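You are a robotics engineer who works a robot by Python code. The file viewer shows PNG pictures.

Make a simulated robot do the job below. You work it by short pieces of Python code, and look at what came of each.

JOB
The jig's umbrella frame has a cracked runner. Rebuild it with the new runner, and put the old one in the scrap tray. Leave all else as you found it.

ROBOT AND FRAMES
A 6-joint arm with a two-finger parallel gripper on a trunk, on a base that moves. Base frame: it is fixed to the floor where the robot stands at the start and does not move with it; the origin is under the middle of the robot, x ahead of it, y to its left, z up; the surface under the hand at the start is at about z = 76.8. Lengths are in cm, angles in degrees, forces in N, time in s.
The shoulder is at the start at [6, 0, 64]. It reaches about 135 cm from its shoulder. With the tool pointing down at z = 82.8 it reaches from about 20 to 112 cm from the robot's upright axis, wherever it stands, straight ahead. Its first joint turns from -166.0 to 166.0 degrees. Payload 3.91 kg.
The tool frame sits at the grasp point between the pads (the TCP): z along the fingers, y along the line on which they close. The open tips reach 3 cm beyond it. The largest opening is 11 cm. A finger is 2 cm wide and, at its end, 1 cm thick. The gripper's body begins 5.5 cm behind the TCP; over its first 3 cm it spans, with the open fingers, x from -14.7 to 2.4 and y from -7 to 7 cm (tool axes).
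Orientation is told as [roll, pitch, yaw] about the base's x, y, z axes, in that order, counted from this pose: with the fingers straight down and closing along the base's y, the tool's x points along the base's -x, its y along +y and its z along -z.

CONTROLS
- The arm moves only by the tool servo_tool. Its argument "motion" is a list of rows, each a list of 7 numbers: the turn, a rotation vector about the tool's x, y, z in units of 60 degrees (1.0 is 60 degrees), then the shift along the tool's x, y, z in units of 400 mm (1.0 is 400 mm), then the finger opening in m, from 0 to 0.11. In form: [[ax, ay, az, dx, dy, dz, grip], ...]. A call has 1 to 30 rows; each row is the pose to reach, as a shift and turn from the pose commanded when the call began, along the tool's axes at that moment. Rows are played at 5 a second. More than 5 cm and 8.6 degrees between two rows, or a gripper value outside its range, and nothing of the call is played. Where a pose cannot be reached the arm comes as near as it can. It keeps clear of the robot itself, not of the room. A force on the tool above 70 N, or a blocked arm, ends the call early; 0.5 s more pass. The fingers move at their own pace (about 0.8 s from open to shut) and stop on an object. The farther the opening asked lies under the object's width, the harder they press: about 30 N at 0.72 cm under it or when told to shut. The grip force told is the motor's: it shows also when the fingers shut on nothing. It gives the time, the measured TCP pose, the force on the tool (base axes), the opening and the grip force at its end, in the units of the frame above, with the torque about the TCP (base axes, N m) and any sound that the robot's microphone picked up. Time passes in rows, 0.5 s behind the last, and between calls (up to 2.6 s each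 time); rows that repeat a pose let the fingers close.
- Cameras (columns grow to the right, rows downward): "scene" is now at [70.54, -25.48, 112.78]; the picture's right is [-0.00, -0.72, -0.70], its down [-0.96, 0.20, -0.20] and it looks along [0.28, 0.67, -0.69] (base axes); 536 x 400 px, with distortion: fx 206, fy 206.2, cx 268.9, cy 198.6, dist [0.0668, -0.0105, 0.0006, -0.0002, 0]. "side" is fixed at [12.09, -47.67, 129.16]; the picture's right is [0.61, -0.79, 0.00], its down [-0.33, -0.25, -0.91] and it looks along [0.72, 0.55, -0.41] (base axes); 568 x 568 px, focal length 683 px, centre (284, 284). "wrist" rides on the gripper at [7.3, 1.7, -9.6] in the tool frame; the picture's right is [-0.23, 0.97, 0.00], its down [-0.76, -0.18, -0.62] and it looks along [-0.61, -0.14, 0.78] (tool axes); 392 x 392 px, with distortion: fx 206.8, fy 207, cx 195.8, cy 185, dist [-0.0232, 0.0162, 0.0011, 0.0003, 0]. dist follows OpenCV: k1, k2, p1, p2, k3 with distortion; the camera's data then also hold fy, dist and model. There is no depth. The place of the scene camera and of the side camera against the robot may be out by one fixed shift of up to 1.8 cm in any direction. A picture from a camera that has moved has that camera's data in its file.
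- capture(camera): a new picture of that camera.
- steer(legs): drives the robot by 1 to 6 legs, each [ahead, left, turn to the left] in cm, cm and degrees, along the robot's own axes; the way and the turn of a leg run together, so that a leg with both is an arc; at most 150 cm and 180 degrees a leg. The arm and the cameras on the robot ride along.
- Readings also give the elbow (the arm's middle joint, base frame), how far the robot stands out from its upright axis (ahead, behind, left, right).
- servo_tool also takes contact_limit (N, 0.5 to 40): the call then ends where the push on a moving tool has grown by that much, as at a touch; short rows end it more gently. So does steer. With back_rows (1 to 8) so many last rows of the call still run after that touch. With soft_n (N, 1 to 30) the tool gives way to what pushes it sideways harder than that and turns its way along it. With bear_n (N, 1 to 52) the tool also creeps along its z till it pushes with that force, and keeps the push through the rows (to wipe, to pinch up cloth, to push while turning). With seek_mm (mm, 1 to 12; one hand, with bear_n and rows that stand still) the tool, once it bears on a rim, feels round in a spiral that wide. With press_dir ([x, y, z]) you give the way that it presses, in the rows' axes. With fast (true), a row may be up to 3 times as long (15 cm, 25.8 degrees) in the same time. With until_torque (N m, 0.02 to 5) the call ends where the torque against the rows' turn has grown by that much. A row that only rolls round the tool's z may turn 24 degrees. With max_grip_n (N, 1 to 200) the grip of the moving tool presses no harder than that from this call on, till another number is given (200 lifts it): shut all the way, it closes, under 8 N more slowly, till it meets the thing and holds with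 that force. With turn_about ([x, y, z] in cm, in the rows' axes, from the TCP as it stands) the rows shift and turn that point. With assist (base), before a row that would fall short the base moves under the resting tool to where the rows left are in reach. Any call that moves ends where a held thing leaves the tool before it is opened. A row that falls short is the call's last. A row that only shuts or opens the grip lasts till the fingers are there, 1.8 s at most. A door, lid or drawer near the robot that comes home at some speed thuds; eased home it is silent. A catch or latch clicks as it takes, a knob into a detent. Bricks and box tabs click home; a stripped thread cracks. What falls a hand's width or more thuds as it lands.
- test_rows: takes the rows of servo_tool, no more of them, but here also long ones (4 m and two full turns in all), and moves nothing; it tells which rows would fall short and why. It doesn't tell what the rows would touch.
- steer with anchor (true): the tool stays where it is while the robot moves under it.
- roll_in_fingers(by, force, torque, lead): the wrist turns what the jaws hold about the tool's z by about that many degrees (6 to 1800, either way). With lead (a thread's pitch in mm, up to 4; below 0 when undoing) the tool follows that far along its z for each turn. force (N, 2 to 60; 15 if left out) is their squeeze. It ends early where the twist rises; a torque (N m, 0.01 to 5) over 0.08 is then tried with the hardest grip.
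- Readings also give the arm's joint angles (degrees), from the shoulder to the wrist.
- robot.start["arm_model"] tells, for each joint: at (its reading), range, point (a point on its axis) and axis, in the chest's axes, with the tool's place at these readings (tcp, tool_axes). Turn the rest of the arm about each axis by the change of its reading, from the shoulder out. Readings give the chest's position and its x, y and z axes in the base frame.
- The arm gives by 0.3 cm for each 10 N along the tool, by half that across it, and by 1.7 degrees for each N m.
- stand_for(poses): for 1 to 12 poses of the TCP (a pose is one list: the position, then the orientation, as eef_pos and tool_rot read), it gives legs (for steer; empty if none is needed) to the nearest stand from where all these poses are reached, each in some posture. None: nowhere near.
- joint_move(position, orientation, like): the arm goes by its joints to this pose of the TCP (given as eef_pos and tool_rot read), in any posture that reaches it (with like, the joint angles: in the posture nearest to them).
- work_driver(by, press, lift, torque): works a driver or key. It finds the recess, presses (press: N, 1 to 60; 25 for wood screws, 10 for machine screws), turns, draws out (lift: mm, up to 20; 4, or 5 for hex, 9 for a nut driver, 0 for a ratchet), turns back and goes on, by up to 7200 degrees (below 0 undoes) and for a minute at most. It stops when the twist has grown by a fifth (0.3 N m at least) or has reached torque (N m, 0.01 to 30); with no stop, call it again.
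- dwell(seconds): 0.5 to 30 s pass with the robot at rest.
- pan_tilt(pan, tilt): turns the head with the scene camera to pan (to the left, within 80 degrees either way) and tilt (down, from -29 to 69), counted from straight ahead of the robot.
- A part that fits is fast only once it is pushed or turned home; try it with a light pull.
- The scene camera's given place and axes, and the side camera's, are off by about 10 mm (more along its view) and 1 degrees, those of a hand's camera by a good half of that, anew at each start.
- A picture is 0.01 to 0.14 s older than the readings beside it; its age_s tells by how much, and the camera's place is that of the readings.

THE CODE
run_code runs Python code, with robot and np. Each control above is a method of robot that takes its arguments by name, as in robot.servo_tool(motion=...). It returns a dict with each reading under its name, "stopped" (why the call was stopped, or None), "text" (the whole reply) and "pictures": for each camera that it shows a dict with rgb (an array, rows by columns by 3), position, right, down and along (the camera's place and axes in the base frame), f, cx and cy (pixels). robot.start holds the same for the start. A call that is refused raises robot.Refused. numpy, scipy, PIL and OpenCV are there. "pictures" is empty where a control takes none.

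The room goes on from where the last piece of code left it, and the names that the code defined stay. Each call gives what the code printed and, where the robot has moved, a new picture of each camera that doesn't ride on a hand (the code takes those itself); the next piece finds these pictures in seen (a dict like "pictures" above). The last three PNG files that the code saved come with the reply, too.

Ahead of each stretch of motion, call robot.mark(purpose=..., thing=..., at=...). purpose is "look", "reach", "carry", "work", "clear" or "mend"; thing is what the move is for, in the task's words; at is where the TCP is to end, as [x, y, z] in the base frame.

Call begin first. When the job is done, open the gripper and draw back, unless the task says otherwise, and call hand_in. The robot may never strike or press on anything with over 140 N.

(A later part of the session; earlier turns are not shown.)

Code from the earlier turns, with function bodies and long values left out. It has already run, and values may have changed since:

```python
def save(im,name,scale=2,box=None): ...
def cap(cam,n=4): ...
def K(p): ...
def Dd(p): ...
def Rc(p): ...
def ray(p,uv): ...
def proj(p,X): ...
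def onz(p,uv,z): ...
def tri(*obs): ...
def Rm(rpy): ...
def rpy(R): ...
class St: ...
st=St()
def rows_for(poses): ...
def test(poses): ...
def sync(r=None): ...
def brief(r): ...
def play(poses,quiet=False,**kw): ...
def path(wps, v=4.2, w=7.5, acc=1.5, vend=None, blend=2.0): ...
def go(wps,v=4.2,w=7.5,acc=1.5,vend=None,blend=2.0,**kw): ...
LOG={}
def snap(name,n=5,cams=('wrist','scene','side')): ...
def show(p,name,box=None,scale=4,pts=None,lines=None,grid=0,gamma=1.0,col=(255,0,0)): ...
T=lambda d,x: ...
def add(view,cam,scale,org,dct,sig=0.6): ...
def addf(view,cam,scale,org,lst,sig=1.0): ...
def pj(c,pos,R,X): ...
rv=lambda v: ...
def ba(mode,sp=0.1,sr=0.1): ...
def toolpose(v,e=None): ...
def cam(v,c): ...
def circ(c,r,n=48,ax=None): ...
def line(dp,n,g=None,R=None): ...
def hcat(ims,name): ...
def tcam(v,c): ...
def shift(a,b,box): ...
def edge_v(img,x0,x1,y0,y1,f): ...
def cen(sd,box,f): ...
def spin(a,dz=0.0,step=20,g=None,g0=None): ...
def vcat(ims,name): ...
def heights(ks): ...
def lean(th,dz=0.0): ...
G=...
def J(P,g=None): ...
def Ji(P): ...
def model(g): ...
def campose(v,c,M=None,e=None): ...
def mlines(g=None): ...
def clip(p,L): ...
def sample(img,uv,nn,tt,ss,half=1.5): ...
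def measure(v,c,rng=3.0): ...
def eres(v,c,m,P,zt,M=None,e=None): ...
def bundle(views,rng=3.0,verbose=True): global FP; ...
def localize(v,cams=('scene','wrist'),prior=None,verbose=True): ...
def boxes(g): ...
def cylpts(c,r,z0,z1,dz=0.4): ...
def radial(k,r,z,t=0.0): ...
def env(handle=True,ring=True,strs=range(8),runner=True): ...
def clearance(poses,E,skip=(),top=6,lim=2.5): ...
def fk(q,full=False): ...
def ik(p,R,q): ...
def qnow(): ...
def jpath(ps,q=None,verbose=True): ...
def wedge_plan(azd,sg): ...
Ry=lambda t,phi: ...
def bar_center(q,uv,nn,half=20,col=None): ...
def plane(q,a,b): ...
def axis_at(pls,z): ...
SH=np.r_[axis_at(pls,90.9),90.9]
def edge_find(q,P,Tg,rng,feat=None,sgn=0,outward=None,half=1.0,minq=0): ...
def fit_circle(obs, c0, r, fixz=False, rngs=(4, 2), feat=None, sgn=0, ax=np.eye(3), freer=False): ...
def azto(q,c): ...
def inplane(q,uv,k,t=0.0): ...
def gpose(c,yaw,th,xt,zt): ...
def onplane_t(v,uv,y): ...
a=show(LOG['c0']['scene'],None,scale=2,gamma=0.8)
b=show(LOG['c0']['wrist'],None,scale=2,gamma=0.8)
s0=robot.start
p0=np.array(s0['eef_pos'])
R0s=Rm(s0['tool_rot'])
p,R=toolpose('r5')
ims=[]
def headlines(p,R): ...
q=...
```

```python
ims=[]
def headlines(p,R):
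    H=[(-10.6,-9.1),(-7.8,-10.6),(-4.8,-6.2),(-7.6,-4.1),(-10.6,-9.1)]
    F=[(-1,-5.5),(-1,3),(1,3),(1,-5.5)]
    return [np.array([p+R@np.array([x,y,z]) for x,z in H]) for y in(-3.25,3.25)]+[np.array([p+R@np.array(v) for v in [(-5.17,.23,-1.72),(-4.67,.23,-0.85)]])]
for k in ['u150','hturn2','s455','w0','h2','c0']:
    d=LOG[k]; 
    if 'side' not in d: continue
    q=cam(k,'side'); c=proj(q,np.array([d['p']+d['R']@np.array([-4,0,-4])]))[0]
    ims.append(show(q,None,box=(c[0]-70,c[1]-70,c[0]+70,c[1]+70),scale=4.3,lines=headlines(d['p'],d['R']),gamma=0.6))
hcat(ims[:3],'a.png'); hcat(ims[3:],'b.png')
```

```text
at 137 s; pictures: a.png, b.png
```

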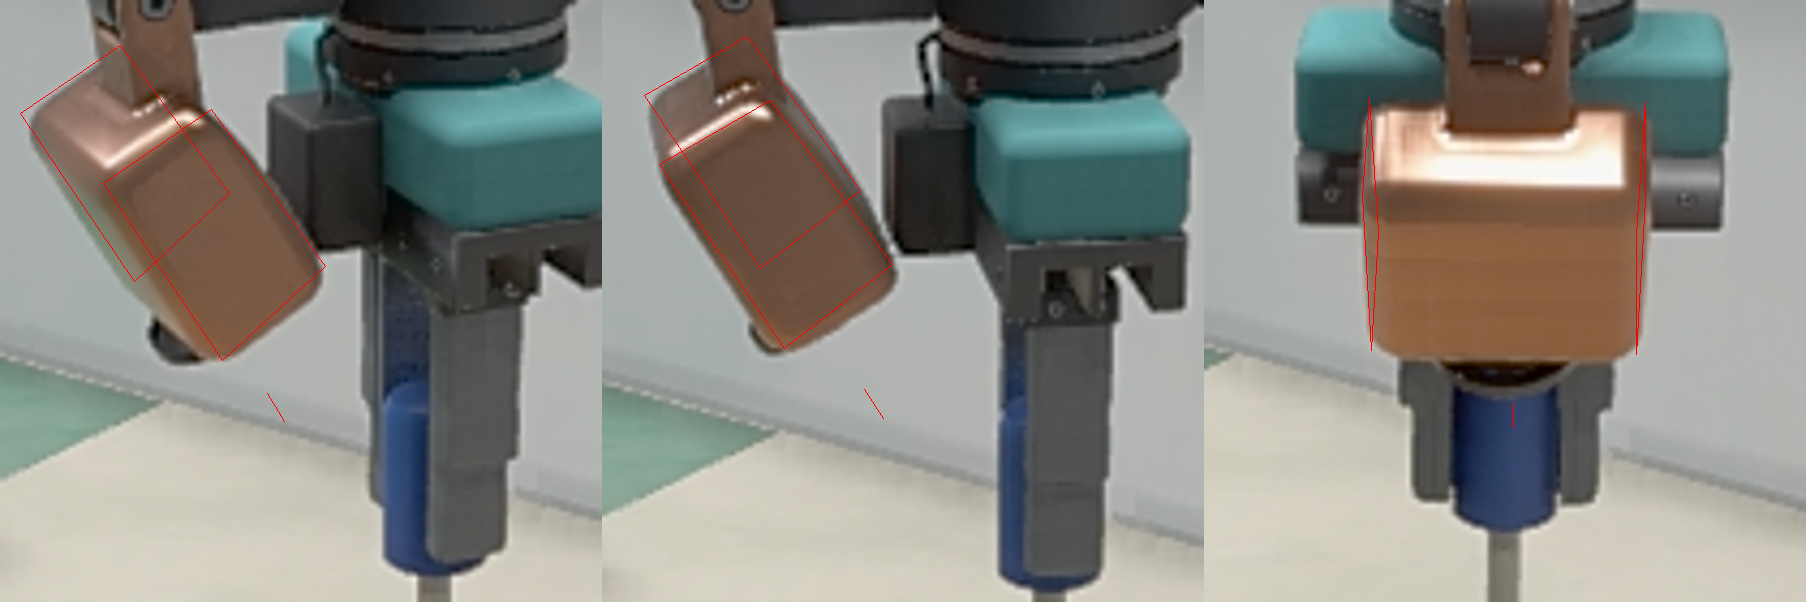

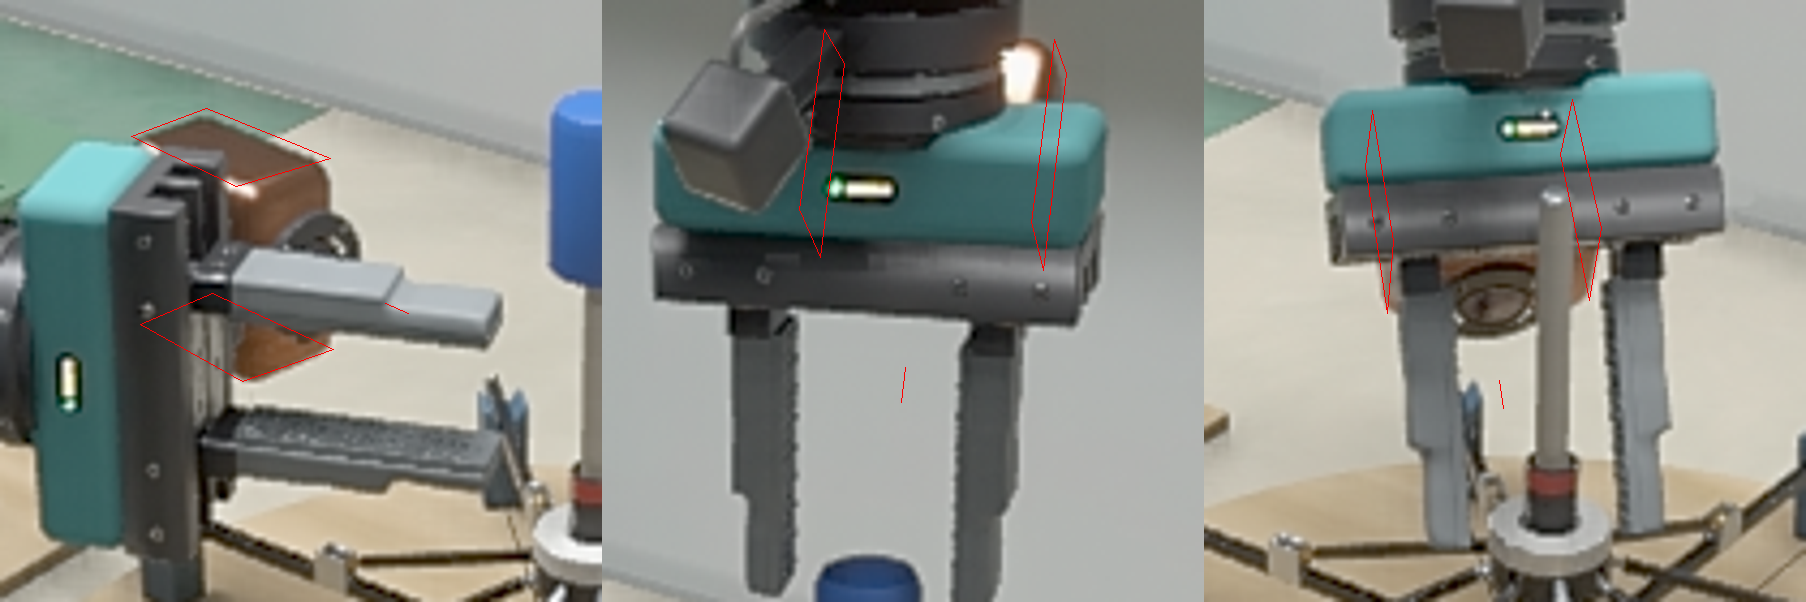

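```python
SHv=np.array(SH[:2]); psi=G['psi'] if 'psi' in G else 0.479
print(G, SH)
def strpts(k,dpsi=0.0,c=None):
    c=SHv if c is None else c
    a=np.radians(45*k+0.479+dpsi); out=[]
    for t in(-.2,0,.2):
        r=np.arange(2.15,9,0.1); z=84.09-0.376*(r-2.15)
        out.append(np.c_[c[0]+r*np.cos(a)-t*np.sin(a),c[1]+r*np.sin(a)+t*np.cos(a),z])
    r=np.arange(1.7,2.15,0.1); out.append(np.c_[c[0]+r*np.cos(a),c[1]+r*np.sin(a),84.09-0.376*(r-2.15)])
    return np.vstack(out)
def boxes(g):
    h=g*50
    return {'f+':((-1,h,0.3),(1,h+1.1,3)),'f-':((-1,-h-1.1,0.3),(1,-h,3)),'F+':((-1,h,-6),(1,h+1.6,0.3)),'F-':((-1,-h-1.6,-6),(1,-h,0.3)),
     'body':((-2.4,-7,-11),(2.4,7,-5.5)),'motor':((-4.6,-3,-10),(-2.4,3,-6)),'wrist':((-4,-4,-16),(4,4,-11)),'j5':((-6,-6,-26),(6,6,-16)),
     'head':((-8.2,-3.2,-6),(-4.8,3.2,-4.0)),'lens':((-7.8,-1.6,-4.2),(-5.8,1.6,-2.8)),'head2':((-10.6,-3.2,-11),(-4.1,3.2,-6)),'neck':((-9.6,-1.3,-15),(-3,1.3,-11)),'wcam':((6.4,-0.3,-13),(10,3.6,-9.2)),'wbr':((3,0,-13.5),(8,2.6,-11.2))}
E2=env(handle=False)
for k in range(8): E2['s%d'%k]=strpts(k)
E2['shaft']=cylpts(SHv,0.475,81,96.0,0.1); E2['ring']=cylpts(SHv,1.8,84.85,85.55); E2['runner']=np.vstack([cylpts(SHv,0.78,84.7,87.6),cylpts(SHv,1.8,83.65,84.85)])
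st.p,st.R=toolpose('r5')
YC=67.5+0.479-0.5
def claw(th,ze=85.2,L=1.9,th0=46,dz=0):
    p,R=gpose([*SHv,ze],YC,th0,-1.0,3-L); piv=np.array([*SHv,85.38]); loc=R.T@(piv-p)
    return gpose(piv+[0,0,dz],YC,th,loc[0],loc[2])
for th in (46,44,42,40,38,36,34,32):
    p,R=claw(th); print(th,end=' '); clearance([(p,R,0.035)],E2,skip=[('f','ring'),('f','runner')],top=5)
pC,RC=claw(46)
ps=path([(pC-RC[:,2]*1.3+[0,0,0.15],RC,0.044),(pC+[0,0,0.1],RC,0.042)],v=1.2,w=5,acc=0.6,blend=0.6)
print(len(ps)); clearance(ps,E2,top=8); jpath(ps); print(pC,rpy(RC))
```

```text
{'cx': np.float64(73.72108024875914), 'cy': np.float64(-5.546091746866272), 'psi': np.float64(0.47889355342045425), 'Rd': np.float64(19.46914767607734), 'zd': np.float64(77.12088746656153), 'zt': np.float64(76.09210309340669), 'zb': np.float64(76.74826641521939), 'bx0': np.float64(-19.454437707972353), 'bx1': np.float64(12.439448101522407), 'by0': np.float64(23.00002203480318), 'by1': np.float64(37.94870454342981), 'rx0': np.float64(-19.427581818460244), 'rx1': np.float64(15.959223249942449), 'ry0': np.float64(-50.92240914666182), 'ry1': np.float64(-22.98606959065485), 'ex': -21.5} [73.788 -5.553 90.9  ]
46 clear: [((0.09, 0), ('f+', 's4')), ((0.11, 0), ('f-', 's7')), ((0.76, 0), ('f-', 's6')), ((0.8, 0), ('f+', 's5')), ((1.13, 0), ('f+', 's3'))]
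44 clear: [((0.02, 0), ('f+', 's4')), ((0.05, 0), ('f-', 's7')), ((0.76, 0), ('f-', 's6')), ((0.79, 0), ('f+', 's5')), ((1.12, 0), ('f+', 's3'))]
42 clear: [((-0.05, 0), ('f+', 's4')), ((-0.02, 0), ('f-', 's7')), ((0.75, 0), ('f-', 's6')), ((0.78, 0), ('f+', 's5')), ((1.11, 0), ('f+', 's3'))]
40 clear: [((-0.11, 0), ('f+', 's4')), ((-0.08, 0), ('f-', 's7')), ((0.74, 0), ('f-', 's6')), ((0.78, 0), ('f+', 's5')), ((1.09, 0), ('f+', 's3'))]
38 clear: [((-0.17, 0), ('f+', 's4')), ((-0.14, 0), ('f-', 's7')), ((0.73, 0), ('f-', 's6')), ((0.77, 0), ('f+', 's5')), ((0.93, 0), ('body', 'shaft'))]
36 clear: [((-0.22, 0), ('f+', 's4')), ((-0.2, 0), ('f-', 's7')), ((0.69, 0), ('body', 'shaft')), ((0.72, 0), ('f-', 's6')), ((0.75, 0), ('f+', 's5'))]
34 clear: [((-0.28, 0), ('f+', 's4')), ((-0.25, 0), ('f-', 's7')), ((0.43, 0), ('body', 'shaft')), ((0.7, 0), ('f-', 's6')), ((0.74, 0), ('f+', 's5'))]
32 clear: [((-0.3, 0), ('f-', 's7')), ((-0.28, 0), ('f+', 's4')), ((0.18, 0), ('body', 'shaft')), ((0.69, 0), ('f-', 's6')), ((0.73, 0), ('f+', 's5'))]
9
clear: [((0.16, 8), ('f+', 's4')), ((0.18, 8), ('f-', 's7')), ((0.24, 0), ('f-', 'ring')), ((0.27, 0), ('f-', 'runner')), ((0.3, 8), ('f+', 'ring')), ((0.44, 8), ('f+', 'runner')), ((0.54, 8), ('F+', 'ring')), ((0.55, 8), ('F-', 'ring'))]
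q end [ -6.  17.  97. -39.  92. -53.] margin [157. 100.  50. 125.  22. 119.] maxstep [1. 0. 1. 3. 1. 2.] min|q5| 92.0
[73.825 -5.463 86.683] [ 0.    46.    67.479]
at 137 s; pictures: none, as the robot has not moved
```

```python
robot.mark(purpose='reach',thing='white retaining ring on the runner',at=[float(x) for x in pC])
r=play(ps,contact_limit=4)
snap('k0'); localize('k0')
show(LOG['k0']['scene'],'a.png',scale=2.5,gamma=0.8)
q=cam('k0','side'); c=proj(q,np.array([[*SHv,85]]))[0]
hcat([show(q,None,box=(c[0]-50,c[1]-55,c[0]+50,c[1]+45),scale=7,gamma=0.7),show(LOG['k0']['wrist'],None,box=(100,60,320,280),scale=3.2,gamma=0.8)],'b.png')
heights(['c0','k0'])
```

```text
t 139.8 pos [73.83, -5.28, 86.86] rot [-0.6, 46.1, 67.4] F [0.8, -0.2, -0.1] T [0.0, 0.0, 0.0] gap 4.28 gf 0.1 stop None
   | joints allow a turn about the tool's z of: [220.0, -120.0]
loc k0 e [ 0.02   0.036 -0.041 -0.184 -0.061 -0.157] sd [0.034 0.03  0.02  0.062 0.062 0.058] [('scene', 11, 0.29), ('wrist', 71, 0.13)] 
   true [73.85  -5.244 86.819] [-0.784 46.246 67.11 ] cmd [73.825 -5.463 86.783] [ 0.    46.    67.479]
c0       handle none | sleeve -0.15 -0.03 | wring -0.06  0.15 | brass -0.27 -0.48 | ribroot -0.35 -0.34
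k0       handle 26.97 -60.57 | sleeve -0.26  0.11 | wring  0.07 -0.02 | brass -0.28 -0.44 | ribroot -0.40 -0.40
at 140 s; pictures: scene, side, a.png, b.png
```

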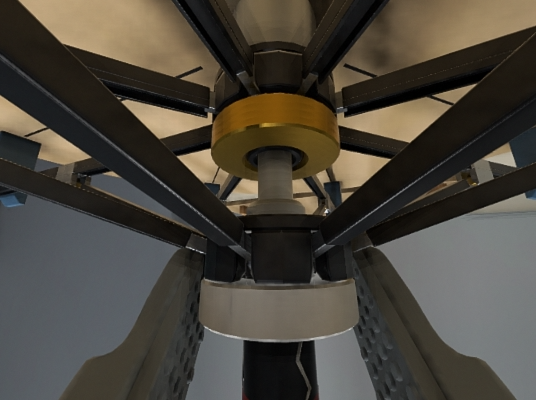

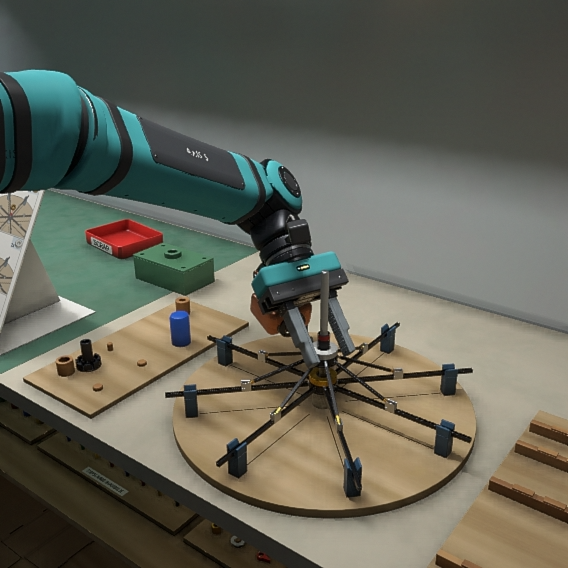

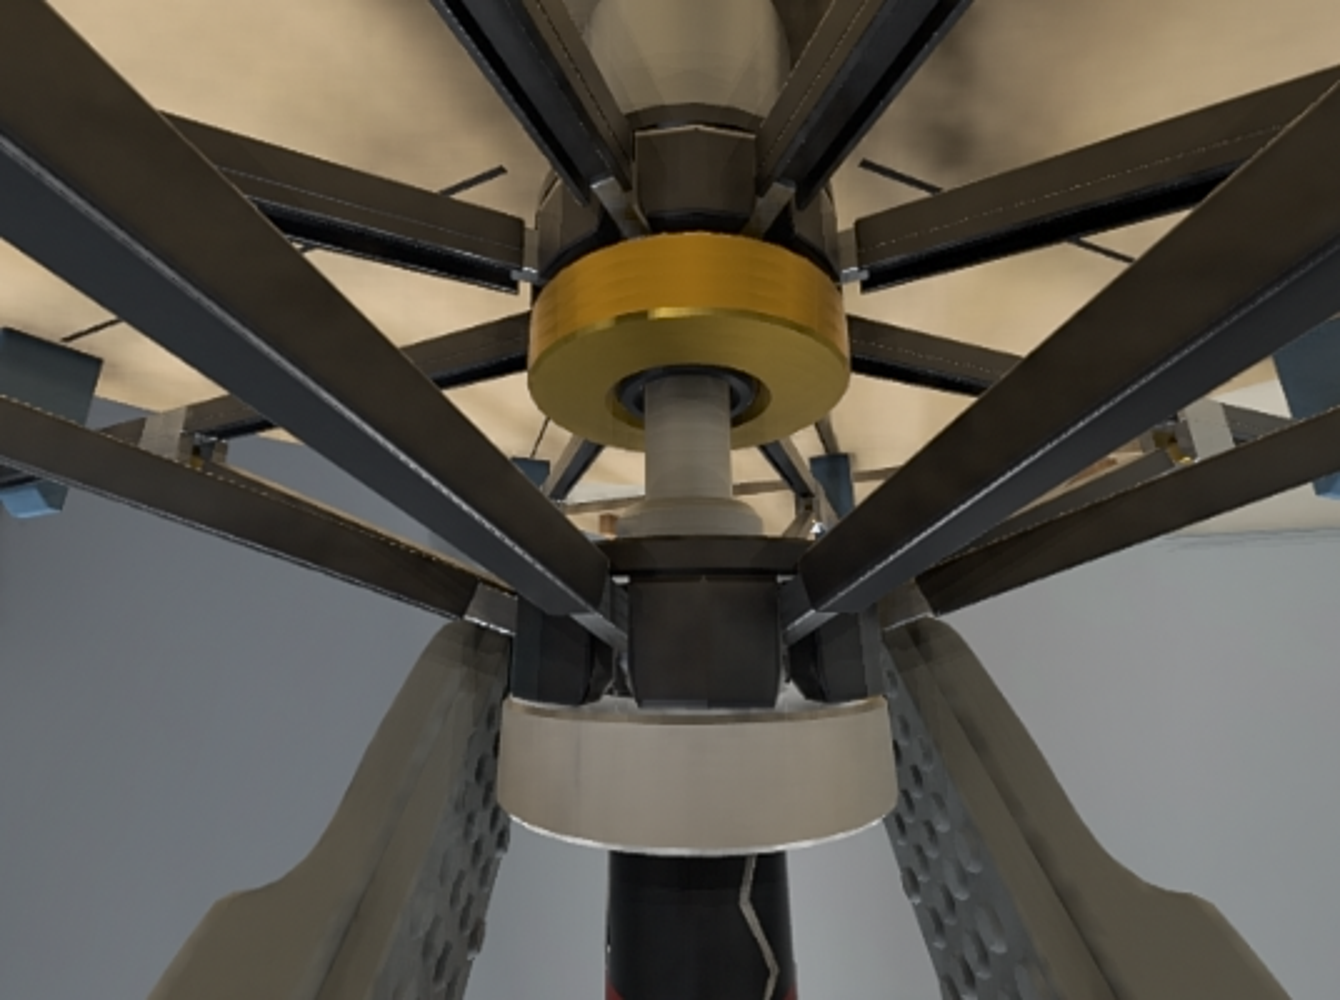

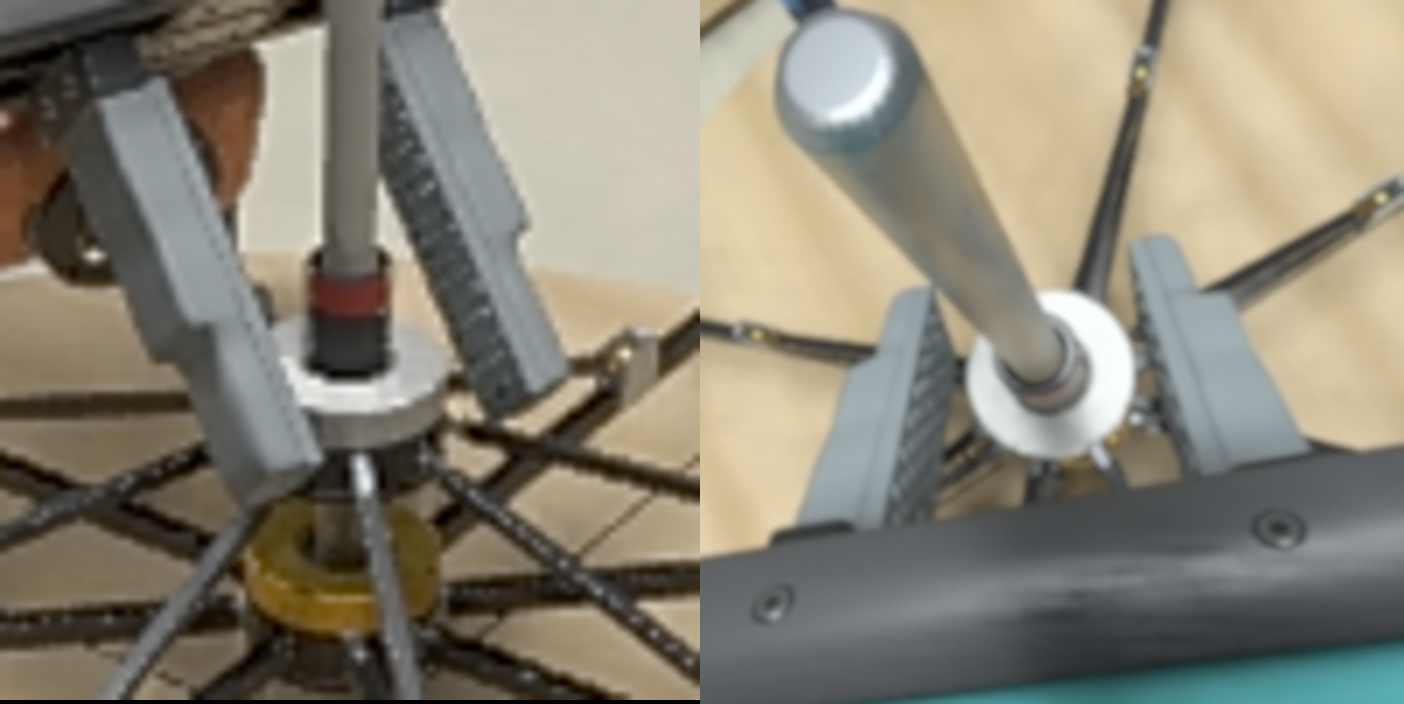

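```python
p,R=toolpose('k0'); q=cam('k0','scene')
def fingl(p,R,gap):
    out=[]
    for s in(1,-1):
        for y in(gap/2,gap/2+1.1):
            out.append(np.array([p+R@np.array([x,s*y,z]) for x,z in[(-1,0.3),(-1,3),(1,3),(1,0.3)]]))
    return out
L=fingl(p,R,4.28)+[circ((*SHv,z),r) for z,r in[(84.85,1.8),(85.55,1.8),(83.65,1.8),(81.1,1.8)]]+[strpts(k)[:69] for k in range(8)]+[strpts(k)[138:207] for k in range(8)]
show(q,'a.png',box=(140,60,420,400),scale=4,lines=L,gamma=0.6)
```

```text
at 140 s; pictures: a.png
```

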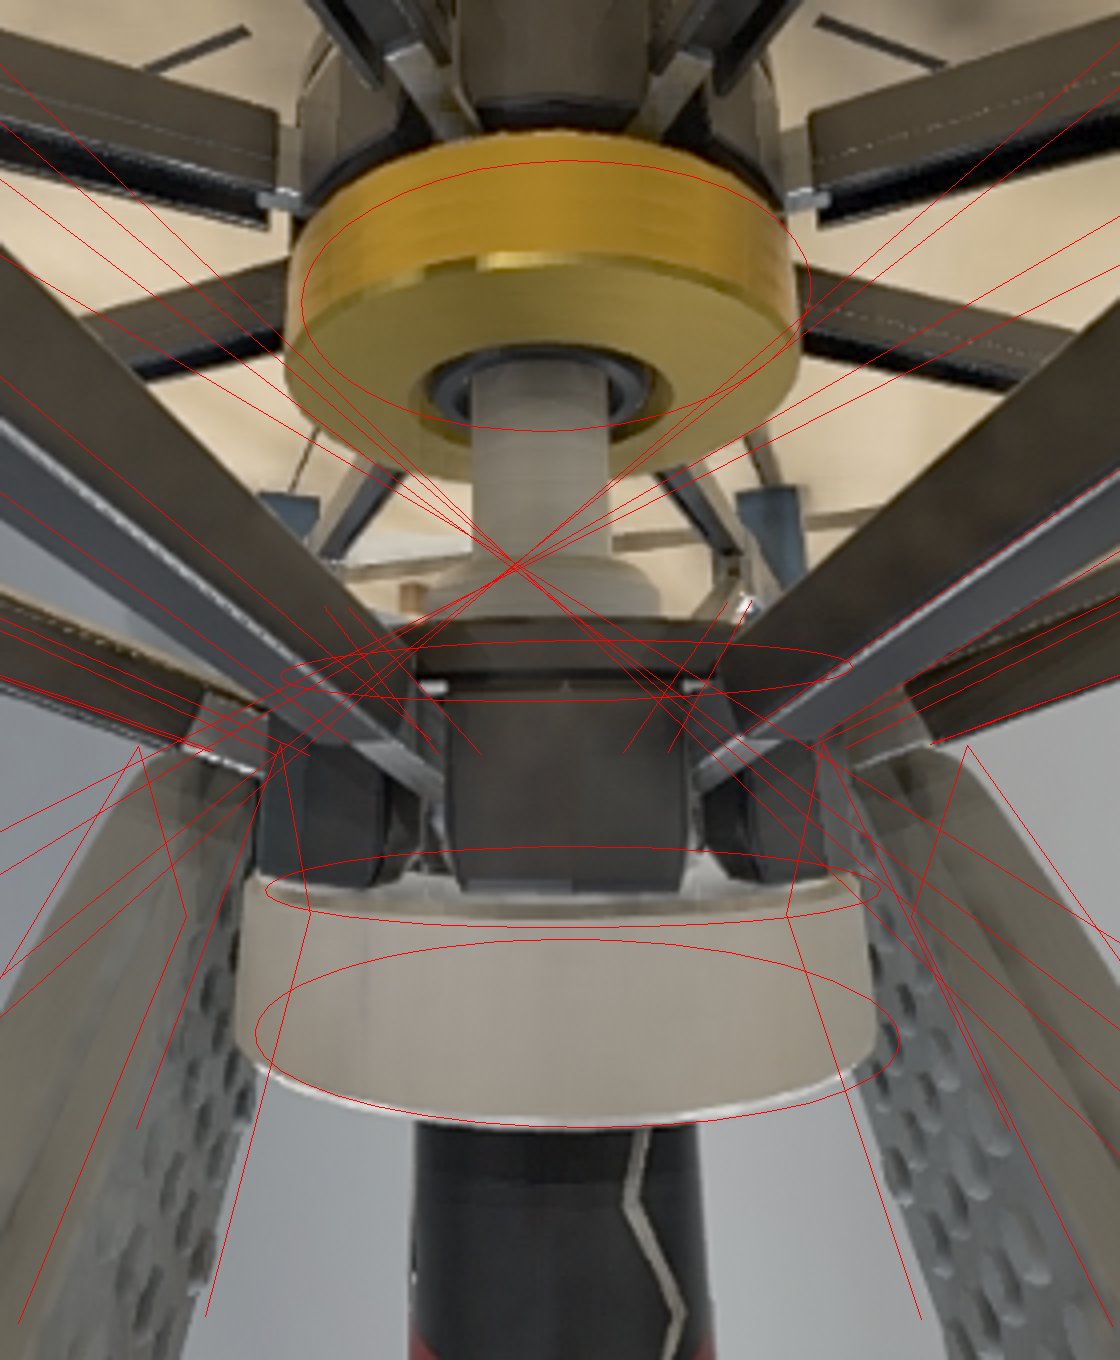

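```python
st.p,st.R=toolpose('k0')
pC,RC=claw(46); pC=pC+RC[:,1]*0.04
ps=[(pC,RC,0.039),(pC,RC,0.039),(pC,RC,0.0)]
r=play(ps)
snap('k1'); localize('k1')
p,R=toolpose('k1'); q=cam('k1','scene')
L=fingl(p,R,r['finger_gap'])+[circ((*SHv,z),r_) for z,r_ in[(84.85,1.8),(85.55,1.8)]]
show(q,'a.png',box=(140,60,420,400),scale=4,lines=L,gamma=0.6)
heights(['k1'])
def edge_z(p,R):
    a=p+R@np.array([-1,0,0.]); d=R[:,2]; h=np.array([d[0],d[1],0]); h/=np.linalg.norm(h); s=((np.r_[SHv,0]-a)@h)/(d@h); return (a+s*d)[2],3-s
print(edge_z(p,R))
```

```text
t 140.7 pos [73.8, -5.53, 86.7] rot [0.3, 45.6, 67.8] F [0.5, 0.4, -0.2] T [0.0, -0.07, 0.01] gap 3.49 gf 30.1 stop None
   | mean force: [0.61, -0.15, 0.25]
   | joints allow a turn about the tool's z of: [220.0, -110.0]
loc k1 e [ 0.029  0.011  0.013 -0.22  -0.072  0.066] sd [0.035 0.028 0.019 0.058 0.068 0.055] [('scene', 12, 0.23), ('wrist', 72, 0.15)] 
   true [73.829 -5.519 86.713] [ 0.085 45.777 67.712] cmd [73.788 -5.448 86.683] [ 0.    46.    67.479]
k1       handle none | sleeve  0.39 -0.03 | wring  0.73 -0.40 | brass  0.61 -0.87 | ribroot -0.07 -0.59
(np.float64(85.27225373916092), np.float64(1.9616708432072743))
at 141 s; pictures: scene, side, a.png
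```

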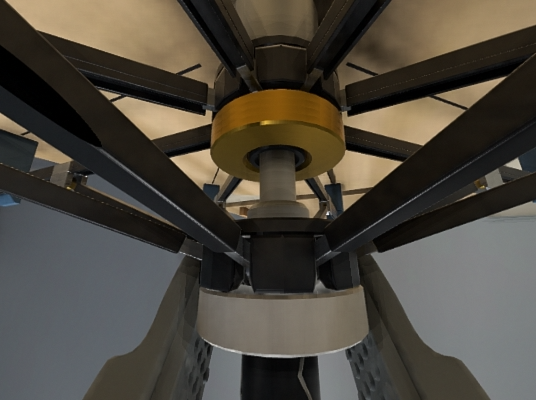

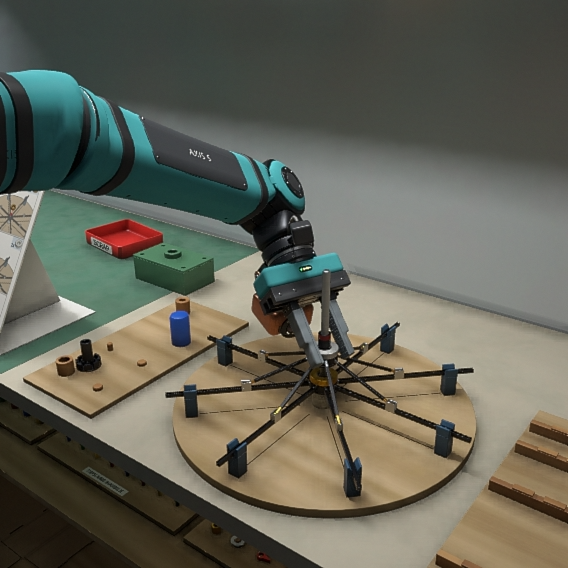

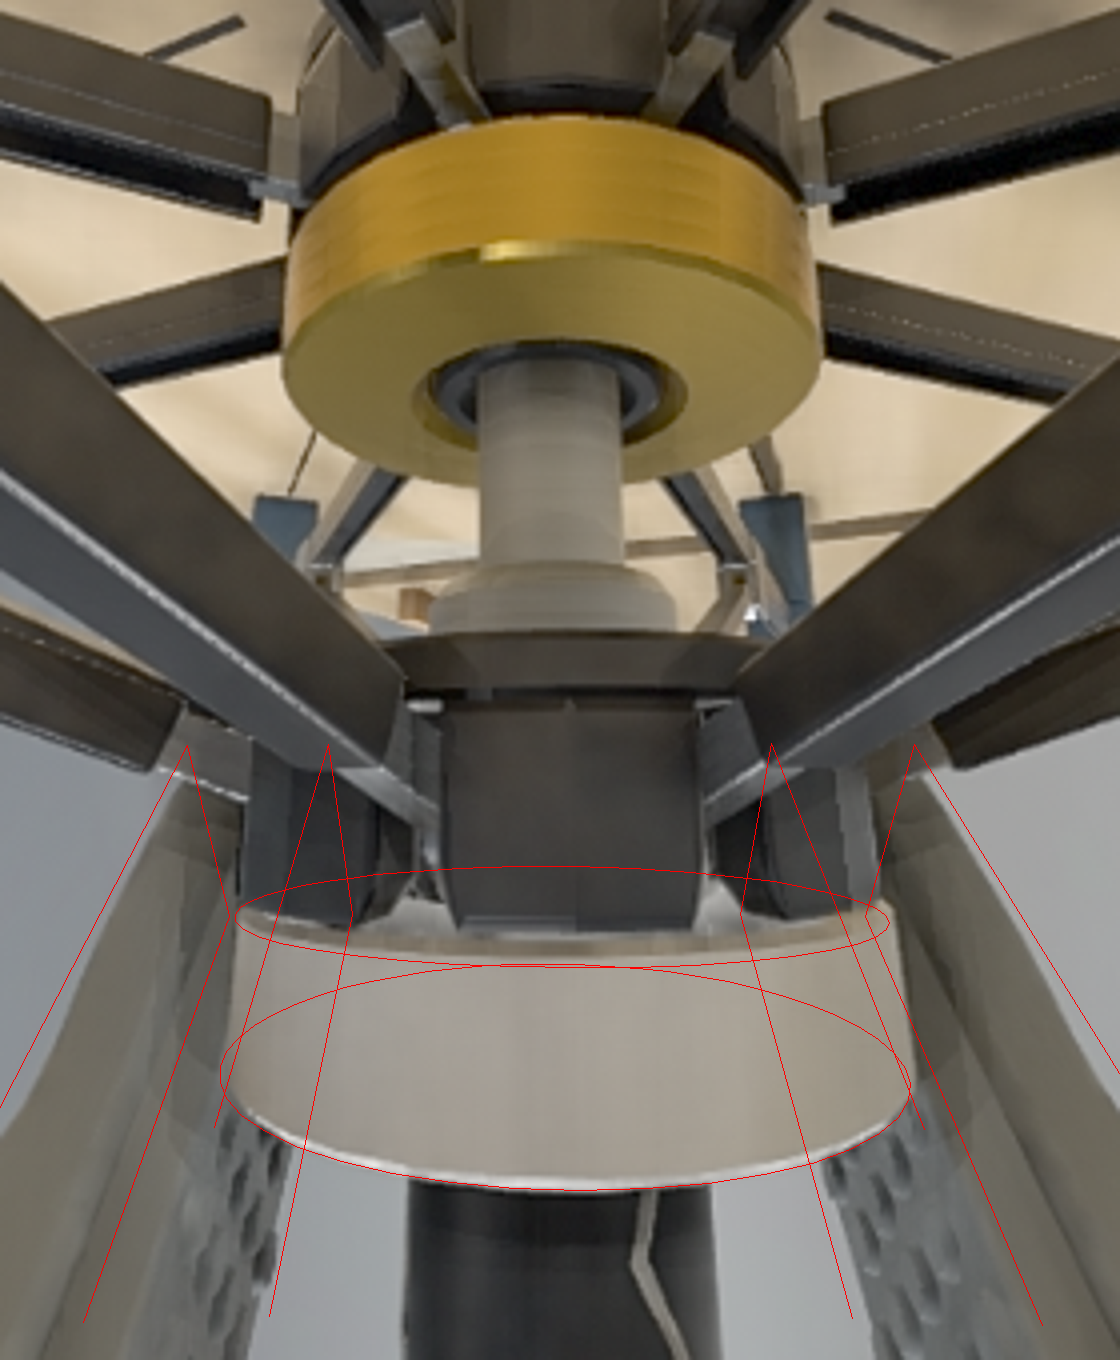

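```python
p0,R0_=toolpose('k1'); st.p,st.R=p0.copy(),R0_.copy()
piv=np.array([*SHv,85.42]); ax=R0_[:,1].copy(); ax[2]=0; ax/=np.linalg.norm(ax)
def lever(a,dz): 
    Q=rv(-ax*a); return piv+[0,0,dz]+Q@(p0-piv),Q@R0_,0.0
print(rpy(lever(10,0)[1]))
ps=[lever(a,dz) for a,dz in[(1.5,.12),(3.5,.24),(5.5,.3),(7.5,.3),(9.5,.3),(11,.3)]]
robot.mark(purpose='work',thing='white retaining ring: lever it off the runner',at=[float(x) for x in ps[-1][0]])
r=play(ps)
snap('k2'); localize('k2')
p,R=toolpose('k2'); q=cam('k2','scene')
L=[circ((*SHv,z),r_) for z,r_ in[(84.85,1.8),(85.55,1.8)]]
show(q,'a.png',box=(140,20,420,360),scale=4,lines=L,gamma=0.6)
heights(['k2']); print(edge_z(p,R))
```

```text
[ 0.072 35.777 67.704]
t 142.3 pos [73.81, -5.77, 86.93] rot [0.4, 34.8, 67.7] F [-1.0, 1.3, 0.3] T [0.02, 0.03, -0.04] gap 3.47 gf 29.7 stop None
   | joints allow a turn about the tool's z of: [220.0, -110.0]
   | heard: pop
loc k2 e [-0.113 -0.06   0.05  -0.381 -0.054  0.179] sd [0.043 0.026 0.018 0.046 0.089 0.062] [('scene', 26, 0.12), ('wrist', 48, 0.22)] 
   true [73.697 -5.83  86.98 ] [ 0.163 35.132 67.743] cmd [73.735 -5.748 86.998] [ 0.071 34.777 67.703]
k2       handle none | sleeve  0.28 -0.07 | wring  1.29 -1.17 | brass  1.04 -0.07 | ribroot -0.25 -0.47
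(np.float64(85.65678084862871), np.float64(2.0850820794928433))
at 142 s; pictures: scene, side, a.png
```

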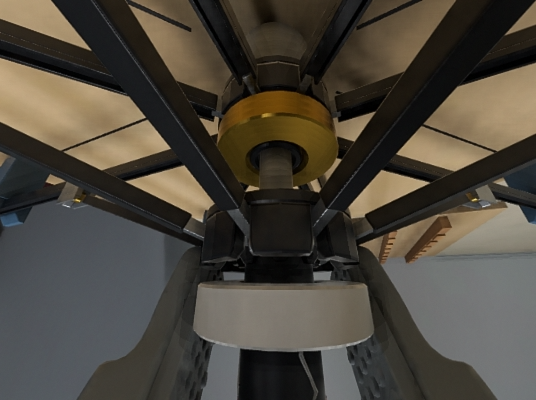

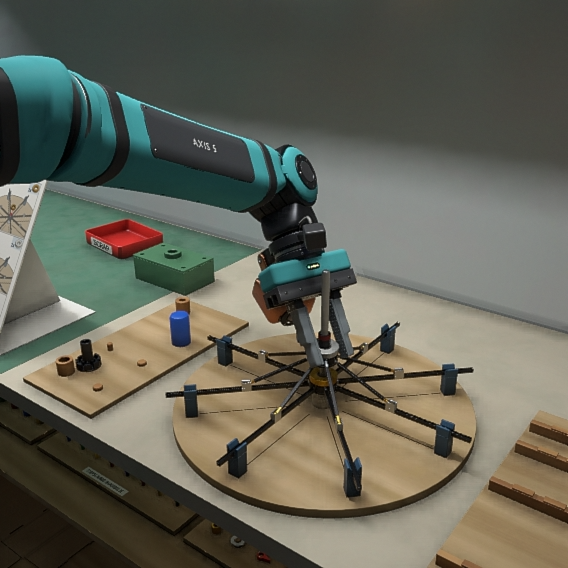

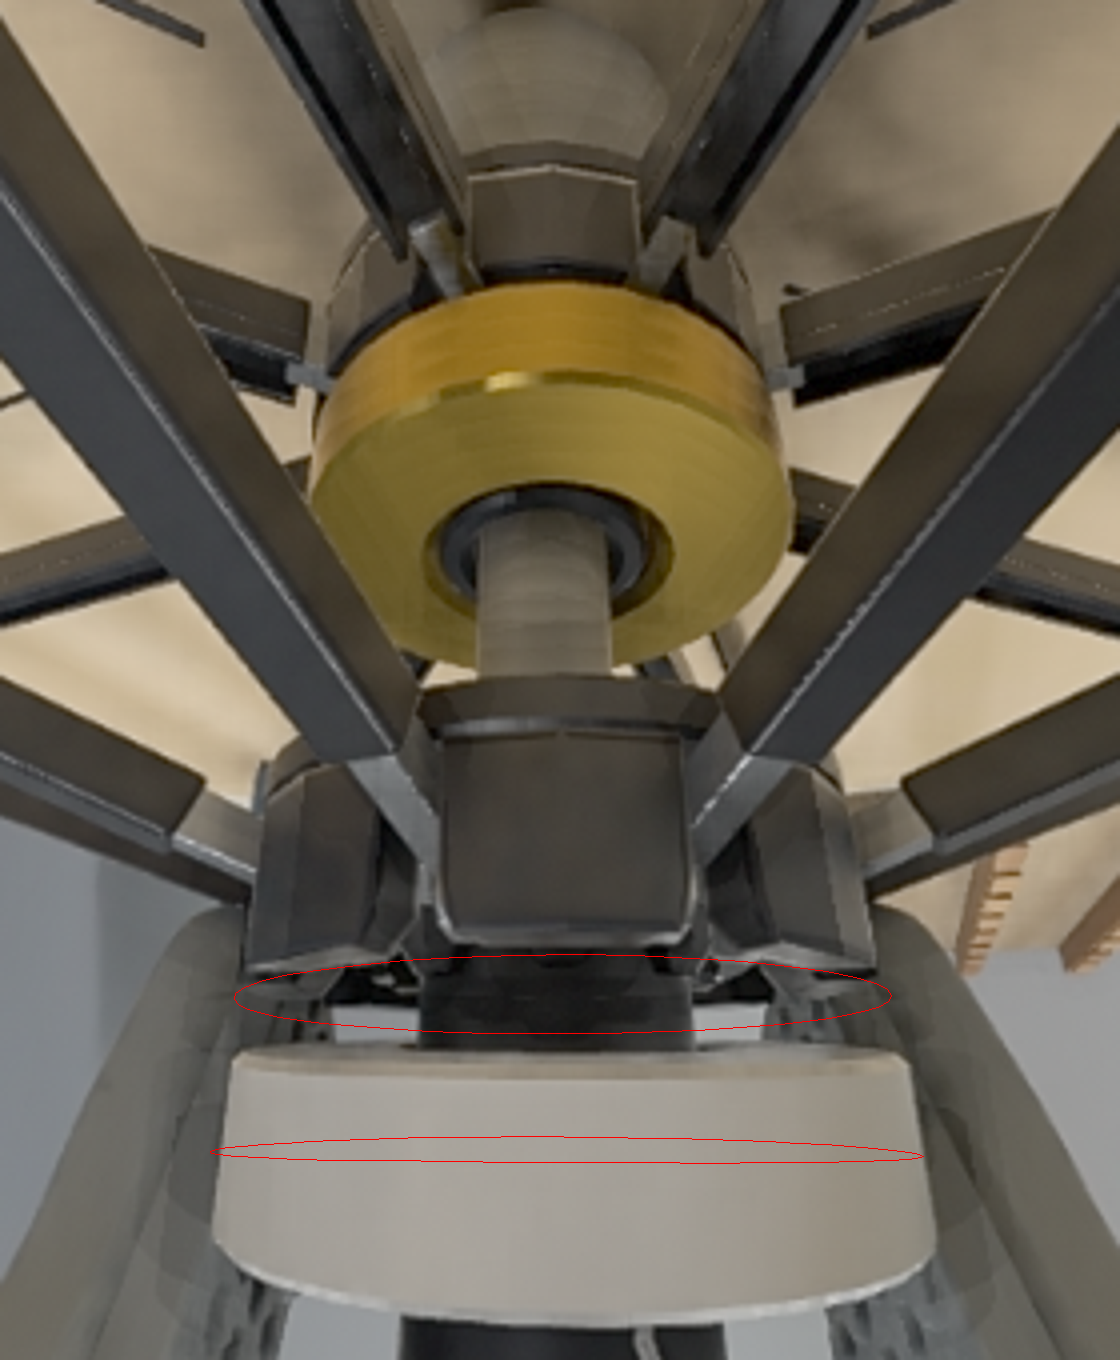

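```python
st.p,st.R=toolpose('k2')
YR2=67.7
pR2,RR2=gpose([*SHv,85.27],YR2,28,-0.55,3.0)
p1=st.p+[0,0,-0.1]; R1=st.R
ps=[(p1,R1,0.0),(p1,R1,0.043)]
sv=(st.p.copy(),st.R.copy(),st.g); st.p,st.g=p1,0.043
ps+=path([(pR2,RR2,0.041)],v=1.0,w=4,acc=0.6); st.p,st.R,st.g=sv
clearance(ps[1:],E2,top=8); print(len(ps),pR2)
robot.mark(purpose='reach',thing='white retaining ring',at=[float(x) for x in pR2])
r=play(ps)
snap('k3'); localize('k3')
p,R=toolpose('k3'); q=cam('k3','scene')
L=fingl(p,R,r['finger_gap'])+[circ((*SHv,z),r_) for z,r_ in[(84.85,1.8),(85.55,1.8)]]
show(q,'a.png',box=(140,20,420,360),scale=4,lines=L,gamma=0.6)
heights(['k3'])
```

```text
clear: [((-0.03, 0), ('f+', 's4')), ((-0.02, 0), ('f-', 's7')), ((0.25, 4), ('f+', 'ring')), ((0.25, 4), ('f-', 'ring')), ((0.29, 3), ('f+', 'runner')), ((0.3, 3), ('f-', 'runner')), ((0.44, 0), ('body', 'shaft')), ((0.7, 0), ('F+', 'ring'))]
6 [74.138 -4.699 88.177]
t 144.3 pos [73.96, -4.64, 88.13] rot [0.1, 27.6, 67.7] F [-1.0, 0.1, -0.4] T [-0.02, 0.02, -0.01] gap 4.14 gf 0.1 stop None
   | joints allow a turn about the tool's z of: [230.0, -110.0]
   | heard: snap
loc k3 e [ 0.066 -0.102  0.081 -0.12  -0.137  0.021] sd [0.027 0.02  0.013 0.032 0.045 0.041] [('scene', 53, 0.16), ('wrist', 38, 0.19)] 
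   true [74.026 -4.742 88.211] [-0.094 27.659 67.631] cmd [74.138 -4.699 88.177] [ 0.  28.  67.7]
k3       handle  0.70 -6.74 | sleeve -0.30 -0.22 | wring -0.08 -0.58 | brass -0.03 -0.62 | ribroot -0.26 -0.48
at 144 s; pictures: scene, side, a.png
```

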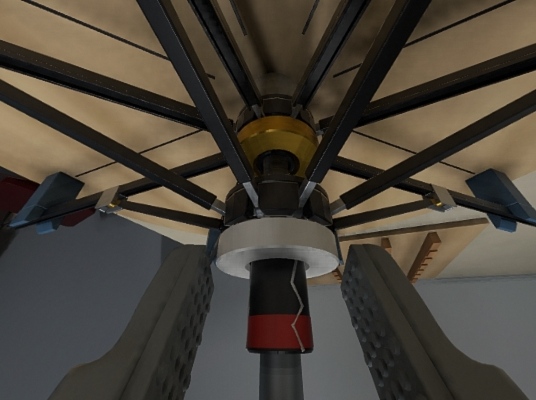

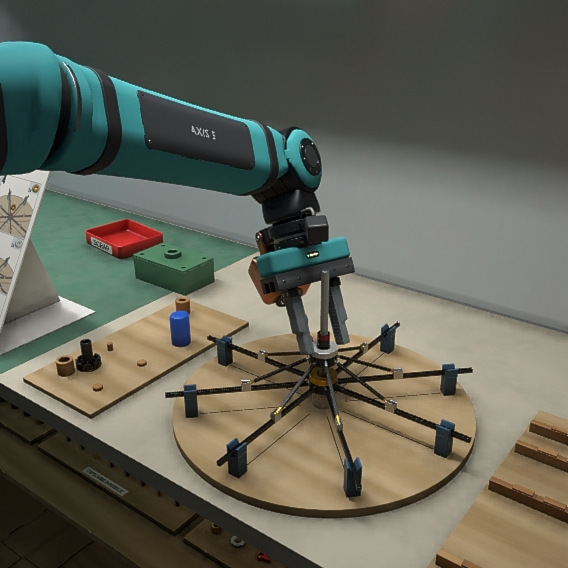

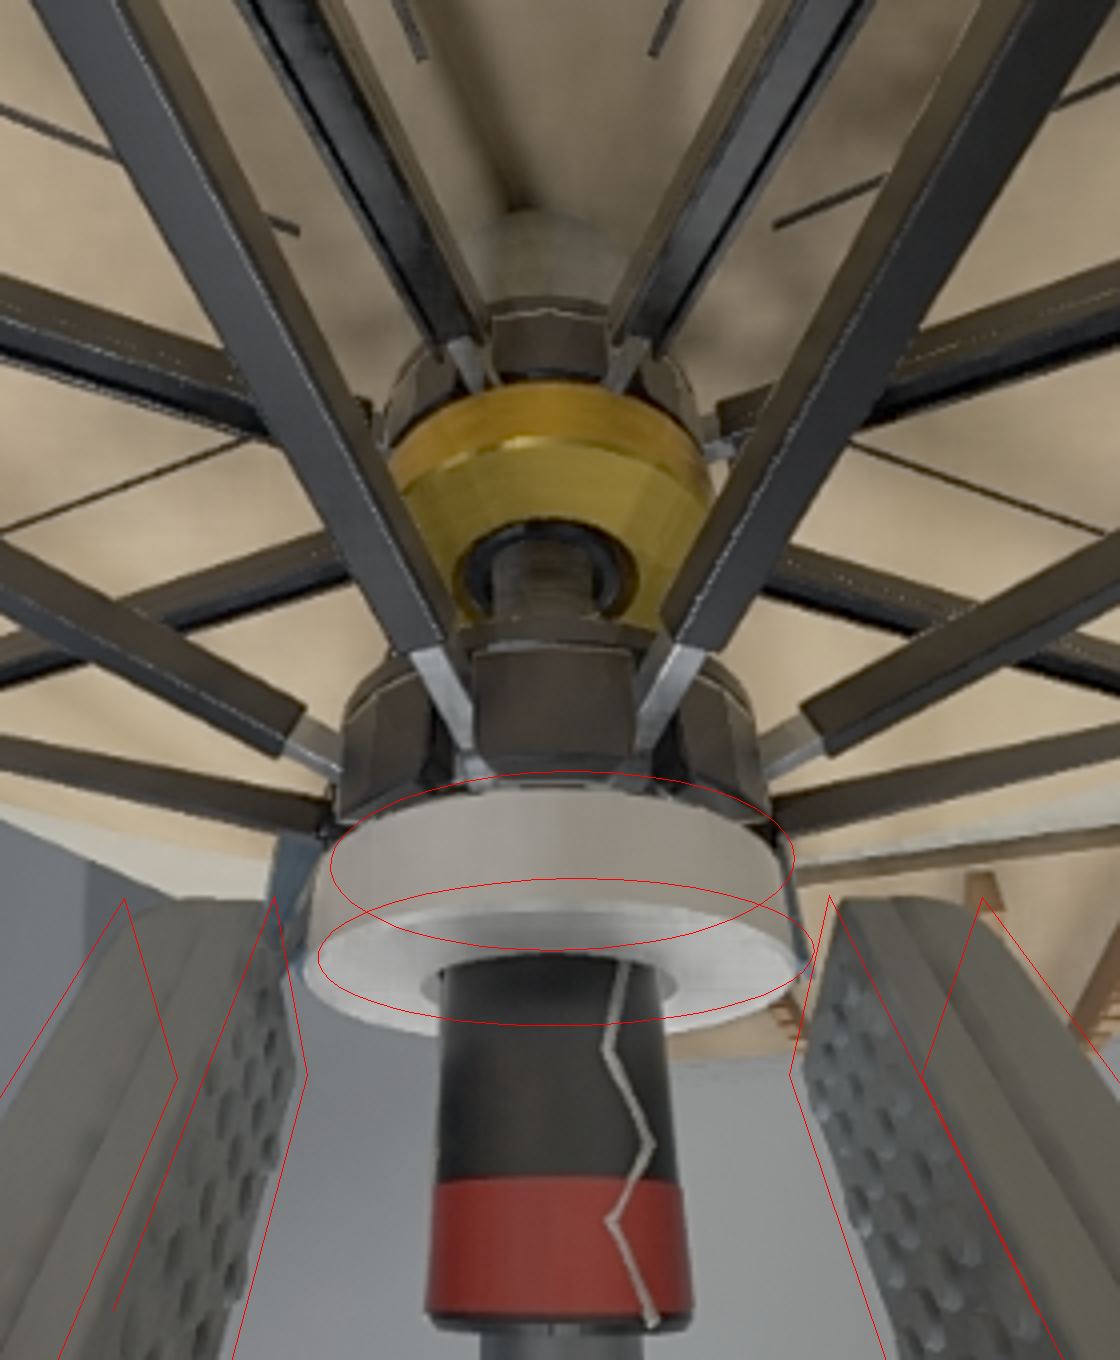

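```python
st.p,st.R=toolpose('k3')
pg=st.p+st.R[:,1]*0.03+[0.04,0,0.0]; Rg=st.R
robot.mark(purpose='carry',thing='white retaining ring: off the shaft, to its peg',at=[66.9,22.2,80.0])
r=play([(pg,Rg,0.0),(pg+[0,0,0.25],Rg,0.0),(pg+[0,0,0.7],Rg,0.0),(pg+[0,0,1.2],Rg,0.0)][:1])
r=play([(pg+[0,0,0.3],Rg,0.0),(pg+[0,0,0.8],Rg,0.0),(pg+[0,0,1.3],Rg,0.0)])
snap('k4'); localize('k4')
p,R=toolpose('k4'); q=cam('k4','scene')
show(q,'a.png',box=(140,20,420,360),scale=4,gamma=0.6)
heights(['k4'])
```

```text
t 144.9 pos [74.04, -4.68, 88.28] rot [0.2, 27.6, 67.7] F [0.1, 1.0, -0.5] T [0.01, 0.04, 0.01] gap 3.48 gf 29.6 stop None
   | joints allow a turn about the tool's z of: [230.0, -110.0]
t 146.3 pos [74.22, -4.63, 89.57] rot [0.2, 27.6, 67.7] F [-0.3, 0.5, 0.1] T [0.06, -0.01, 0.0] gap 3.48 gf 30.1 stop None
   | joints allow a turn about the tool's z of: [230.0, -110.0]
loc k4 e [-0.079 -0.055 -0.079 -0.11  -0.075  0.085] sd [0.028 0.021 0.013 0.033 0.049 0.039] [('scene', 58, 0.13), ('wrist', 43, 0.21)] 
   true [74.141 -4.685 89.491] [ 0.075 27.674 67.727] cmd [74.038 -4.731 89.511] [-0.094 27.659 67.631]
k4       handle  1.35 -6.68 | sleeve -0.20 -4.55 | wring -0.18 -10.09 | brass -0.10 -0.67 | ribroot -0.29 -0.52
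at 146 s; pictures: scene, side, a.png
```

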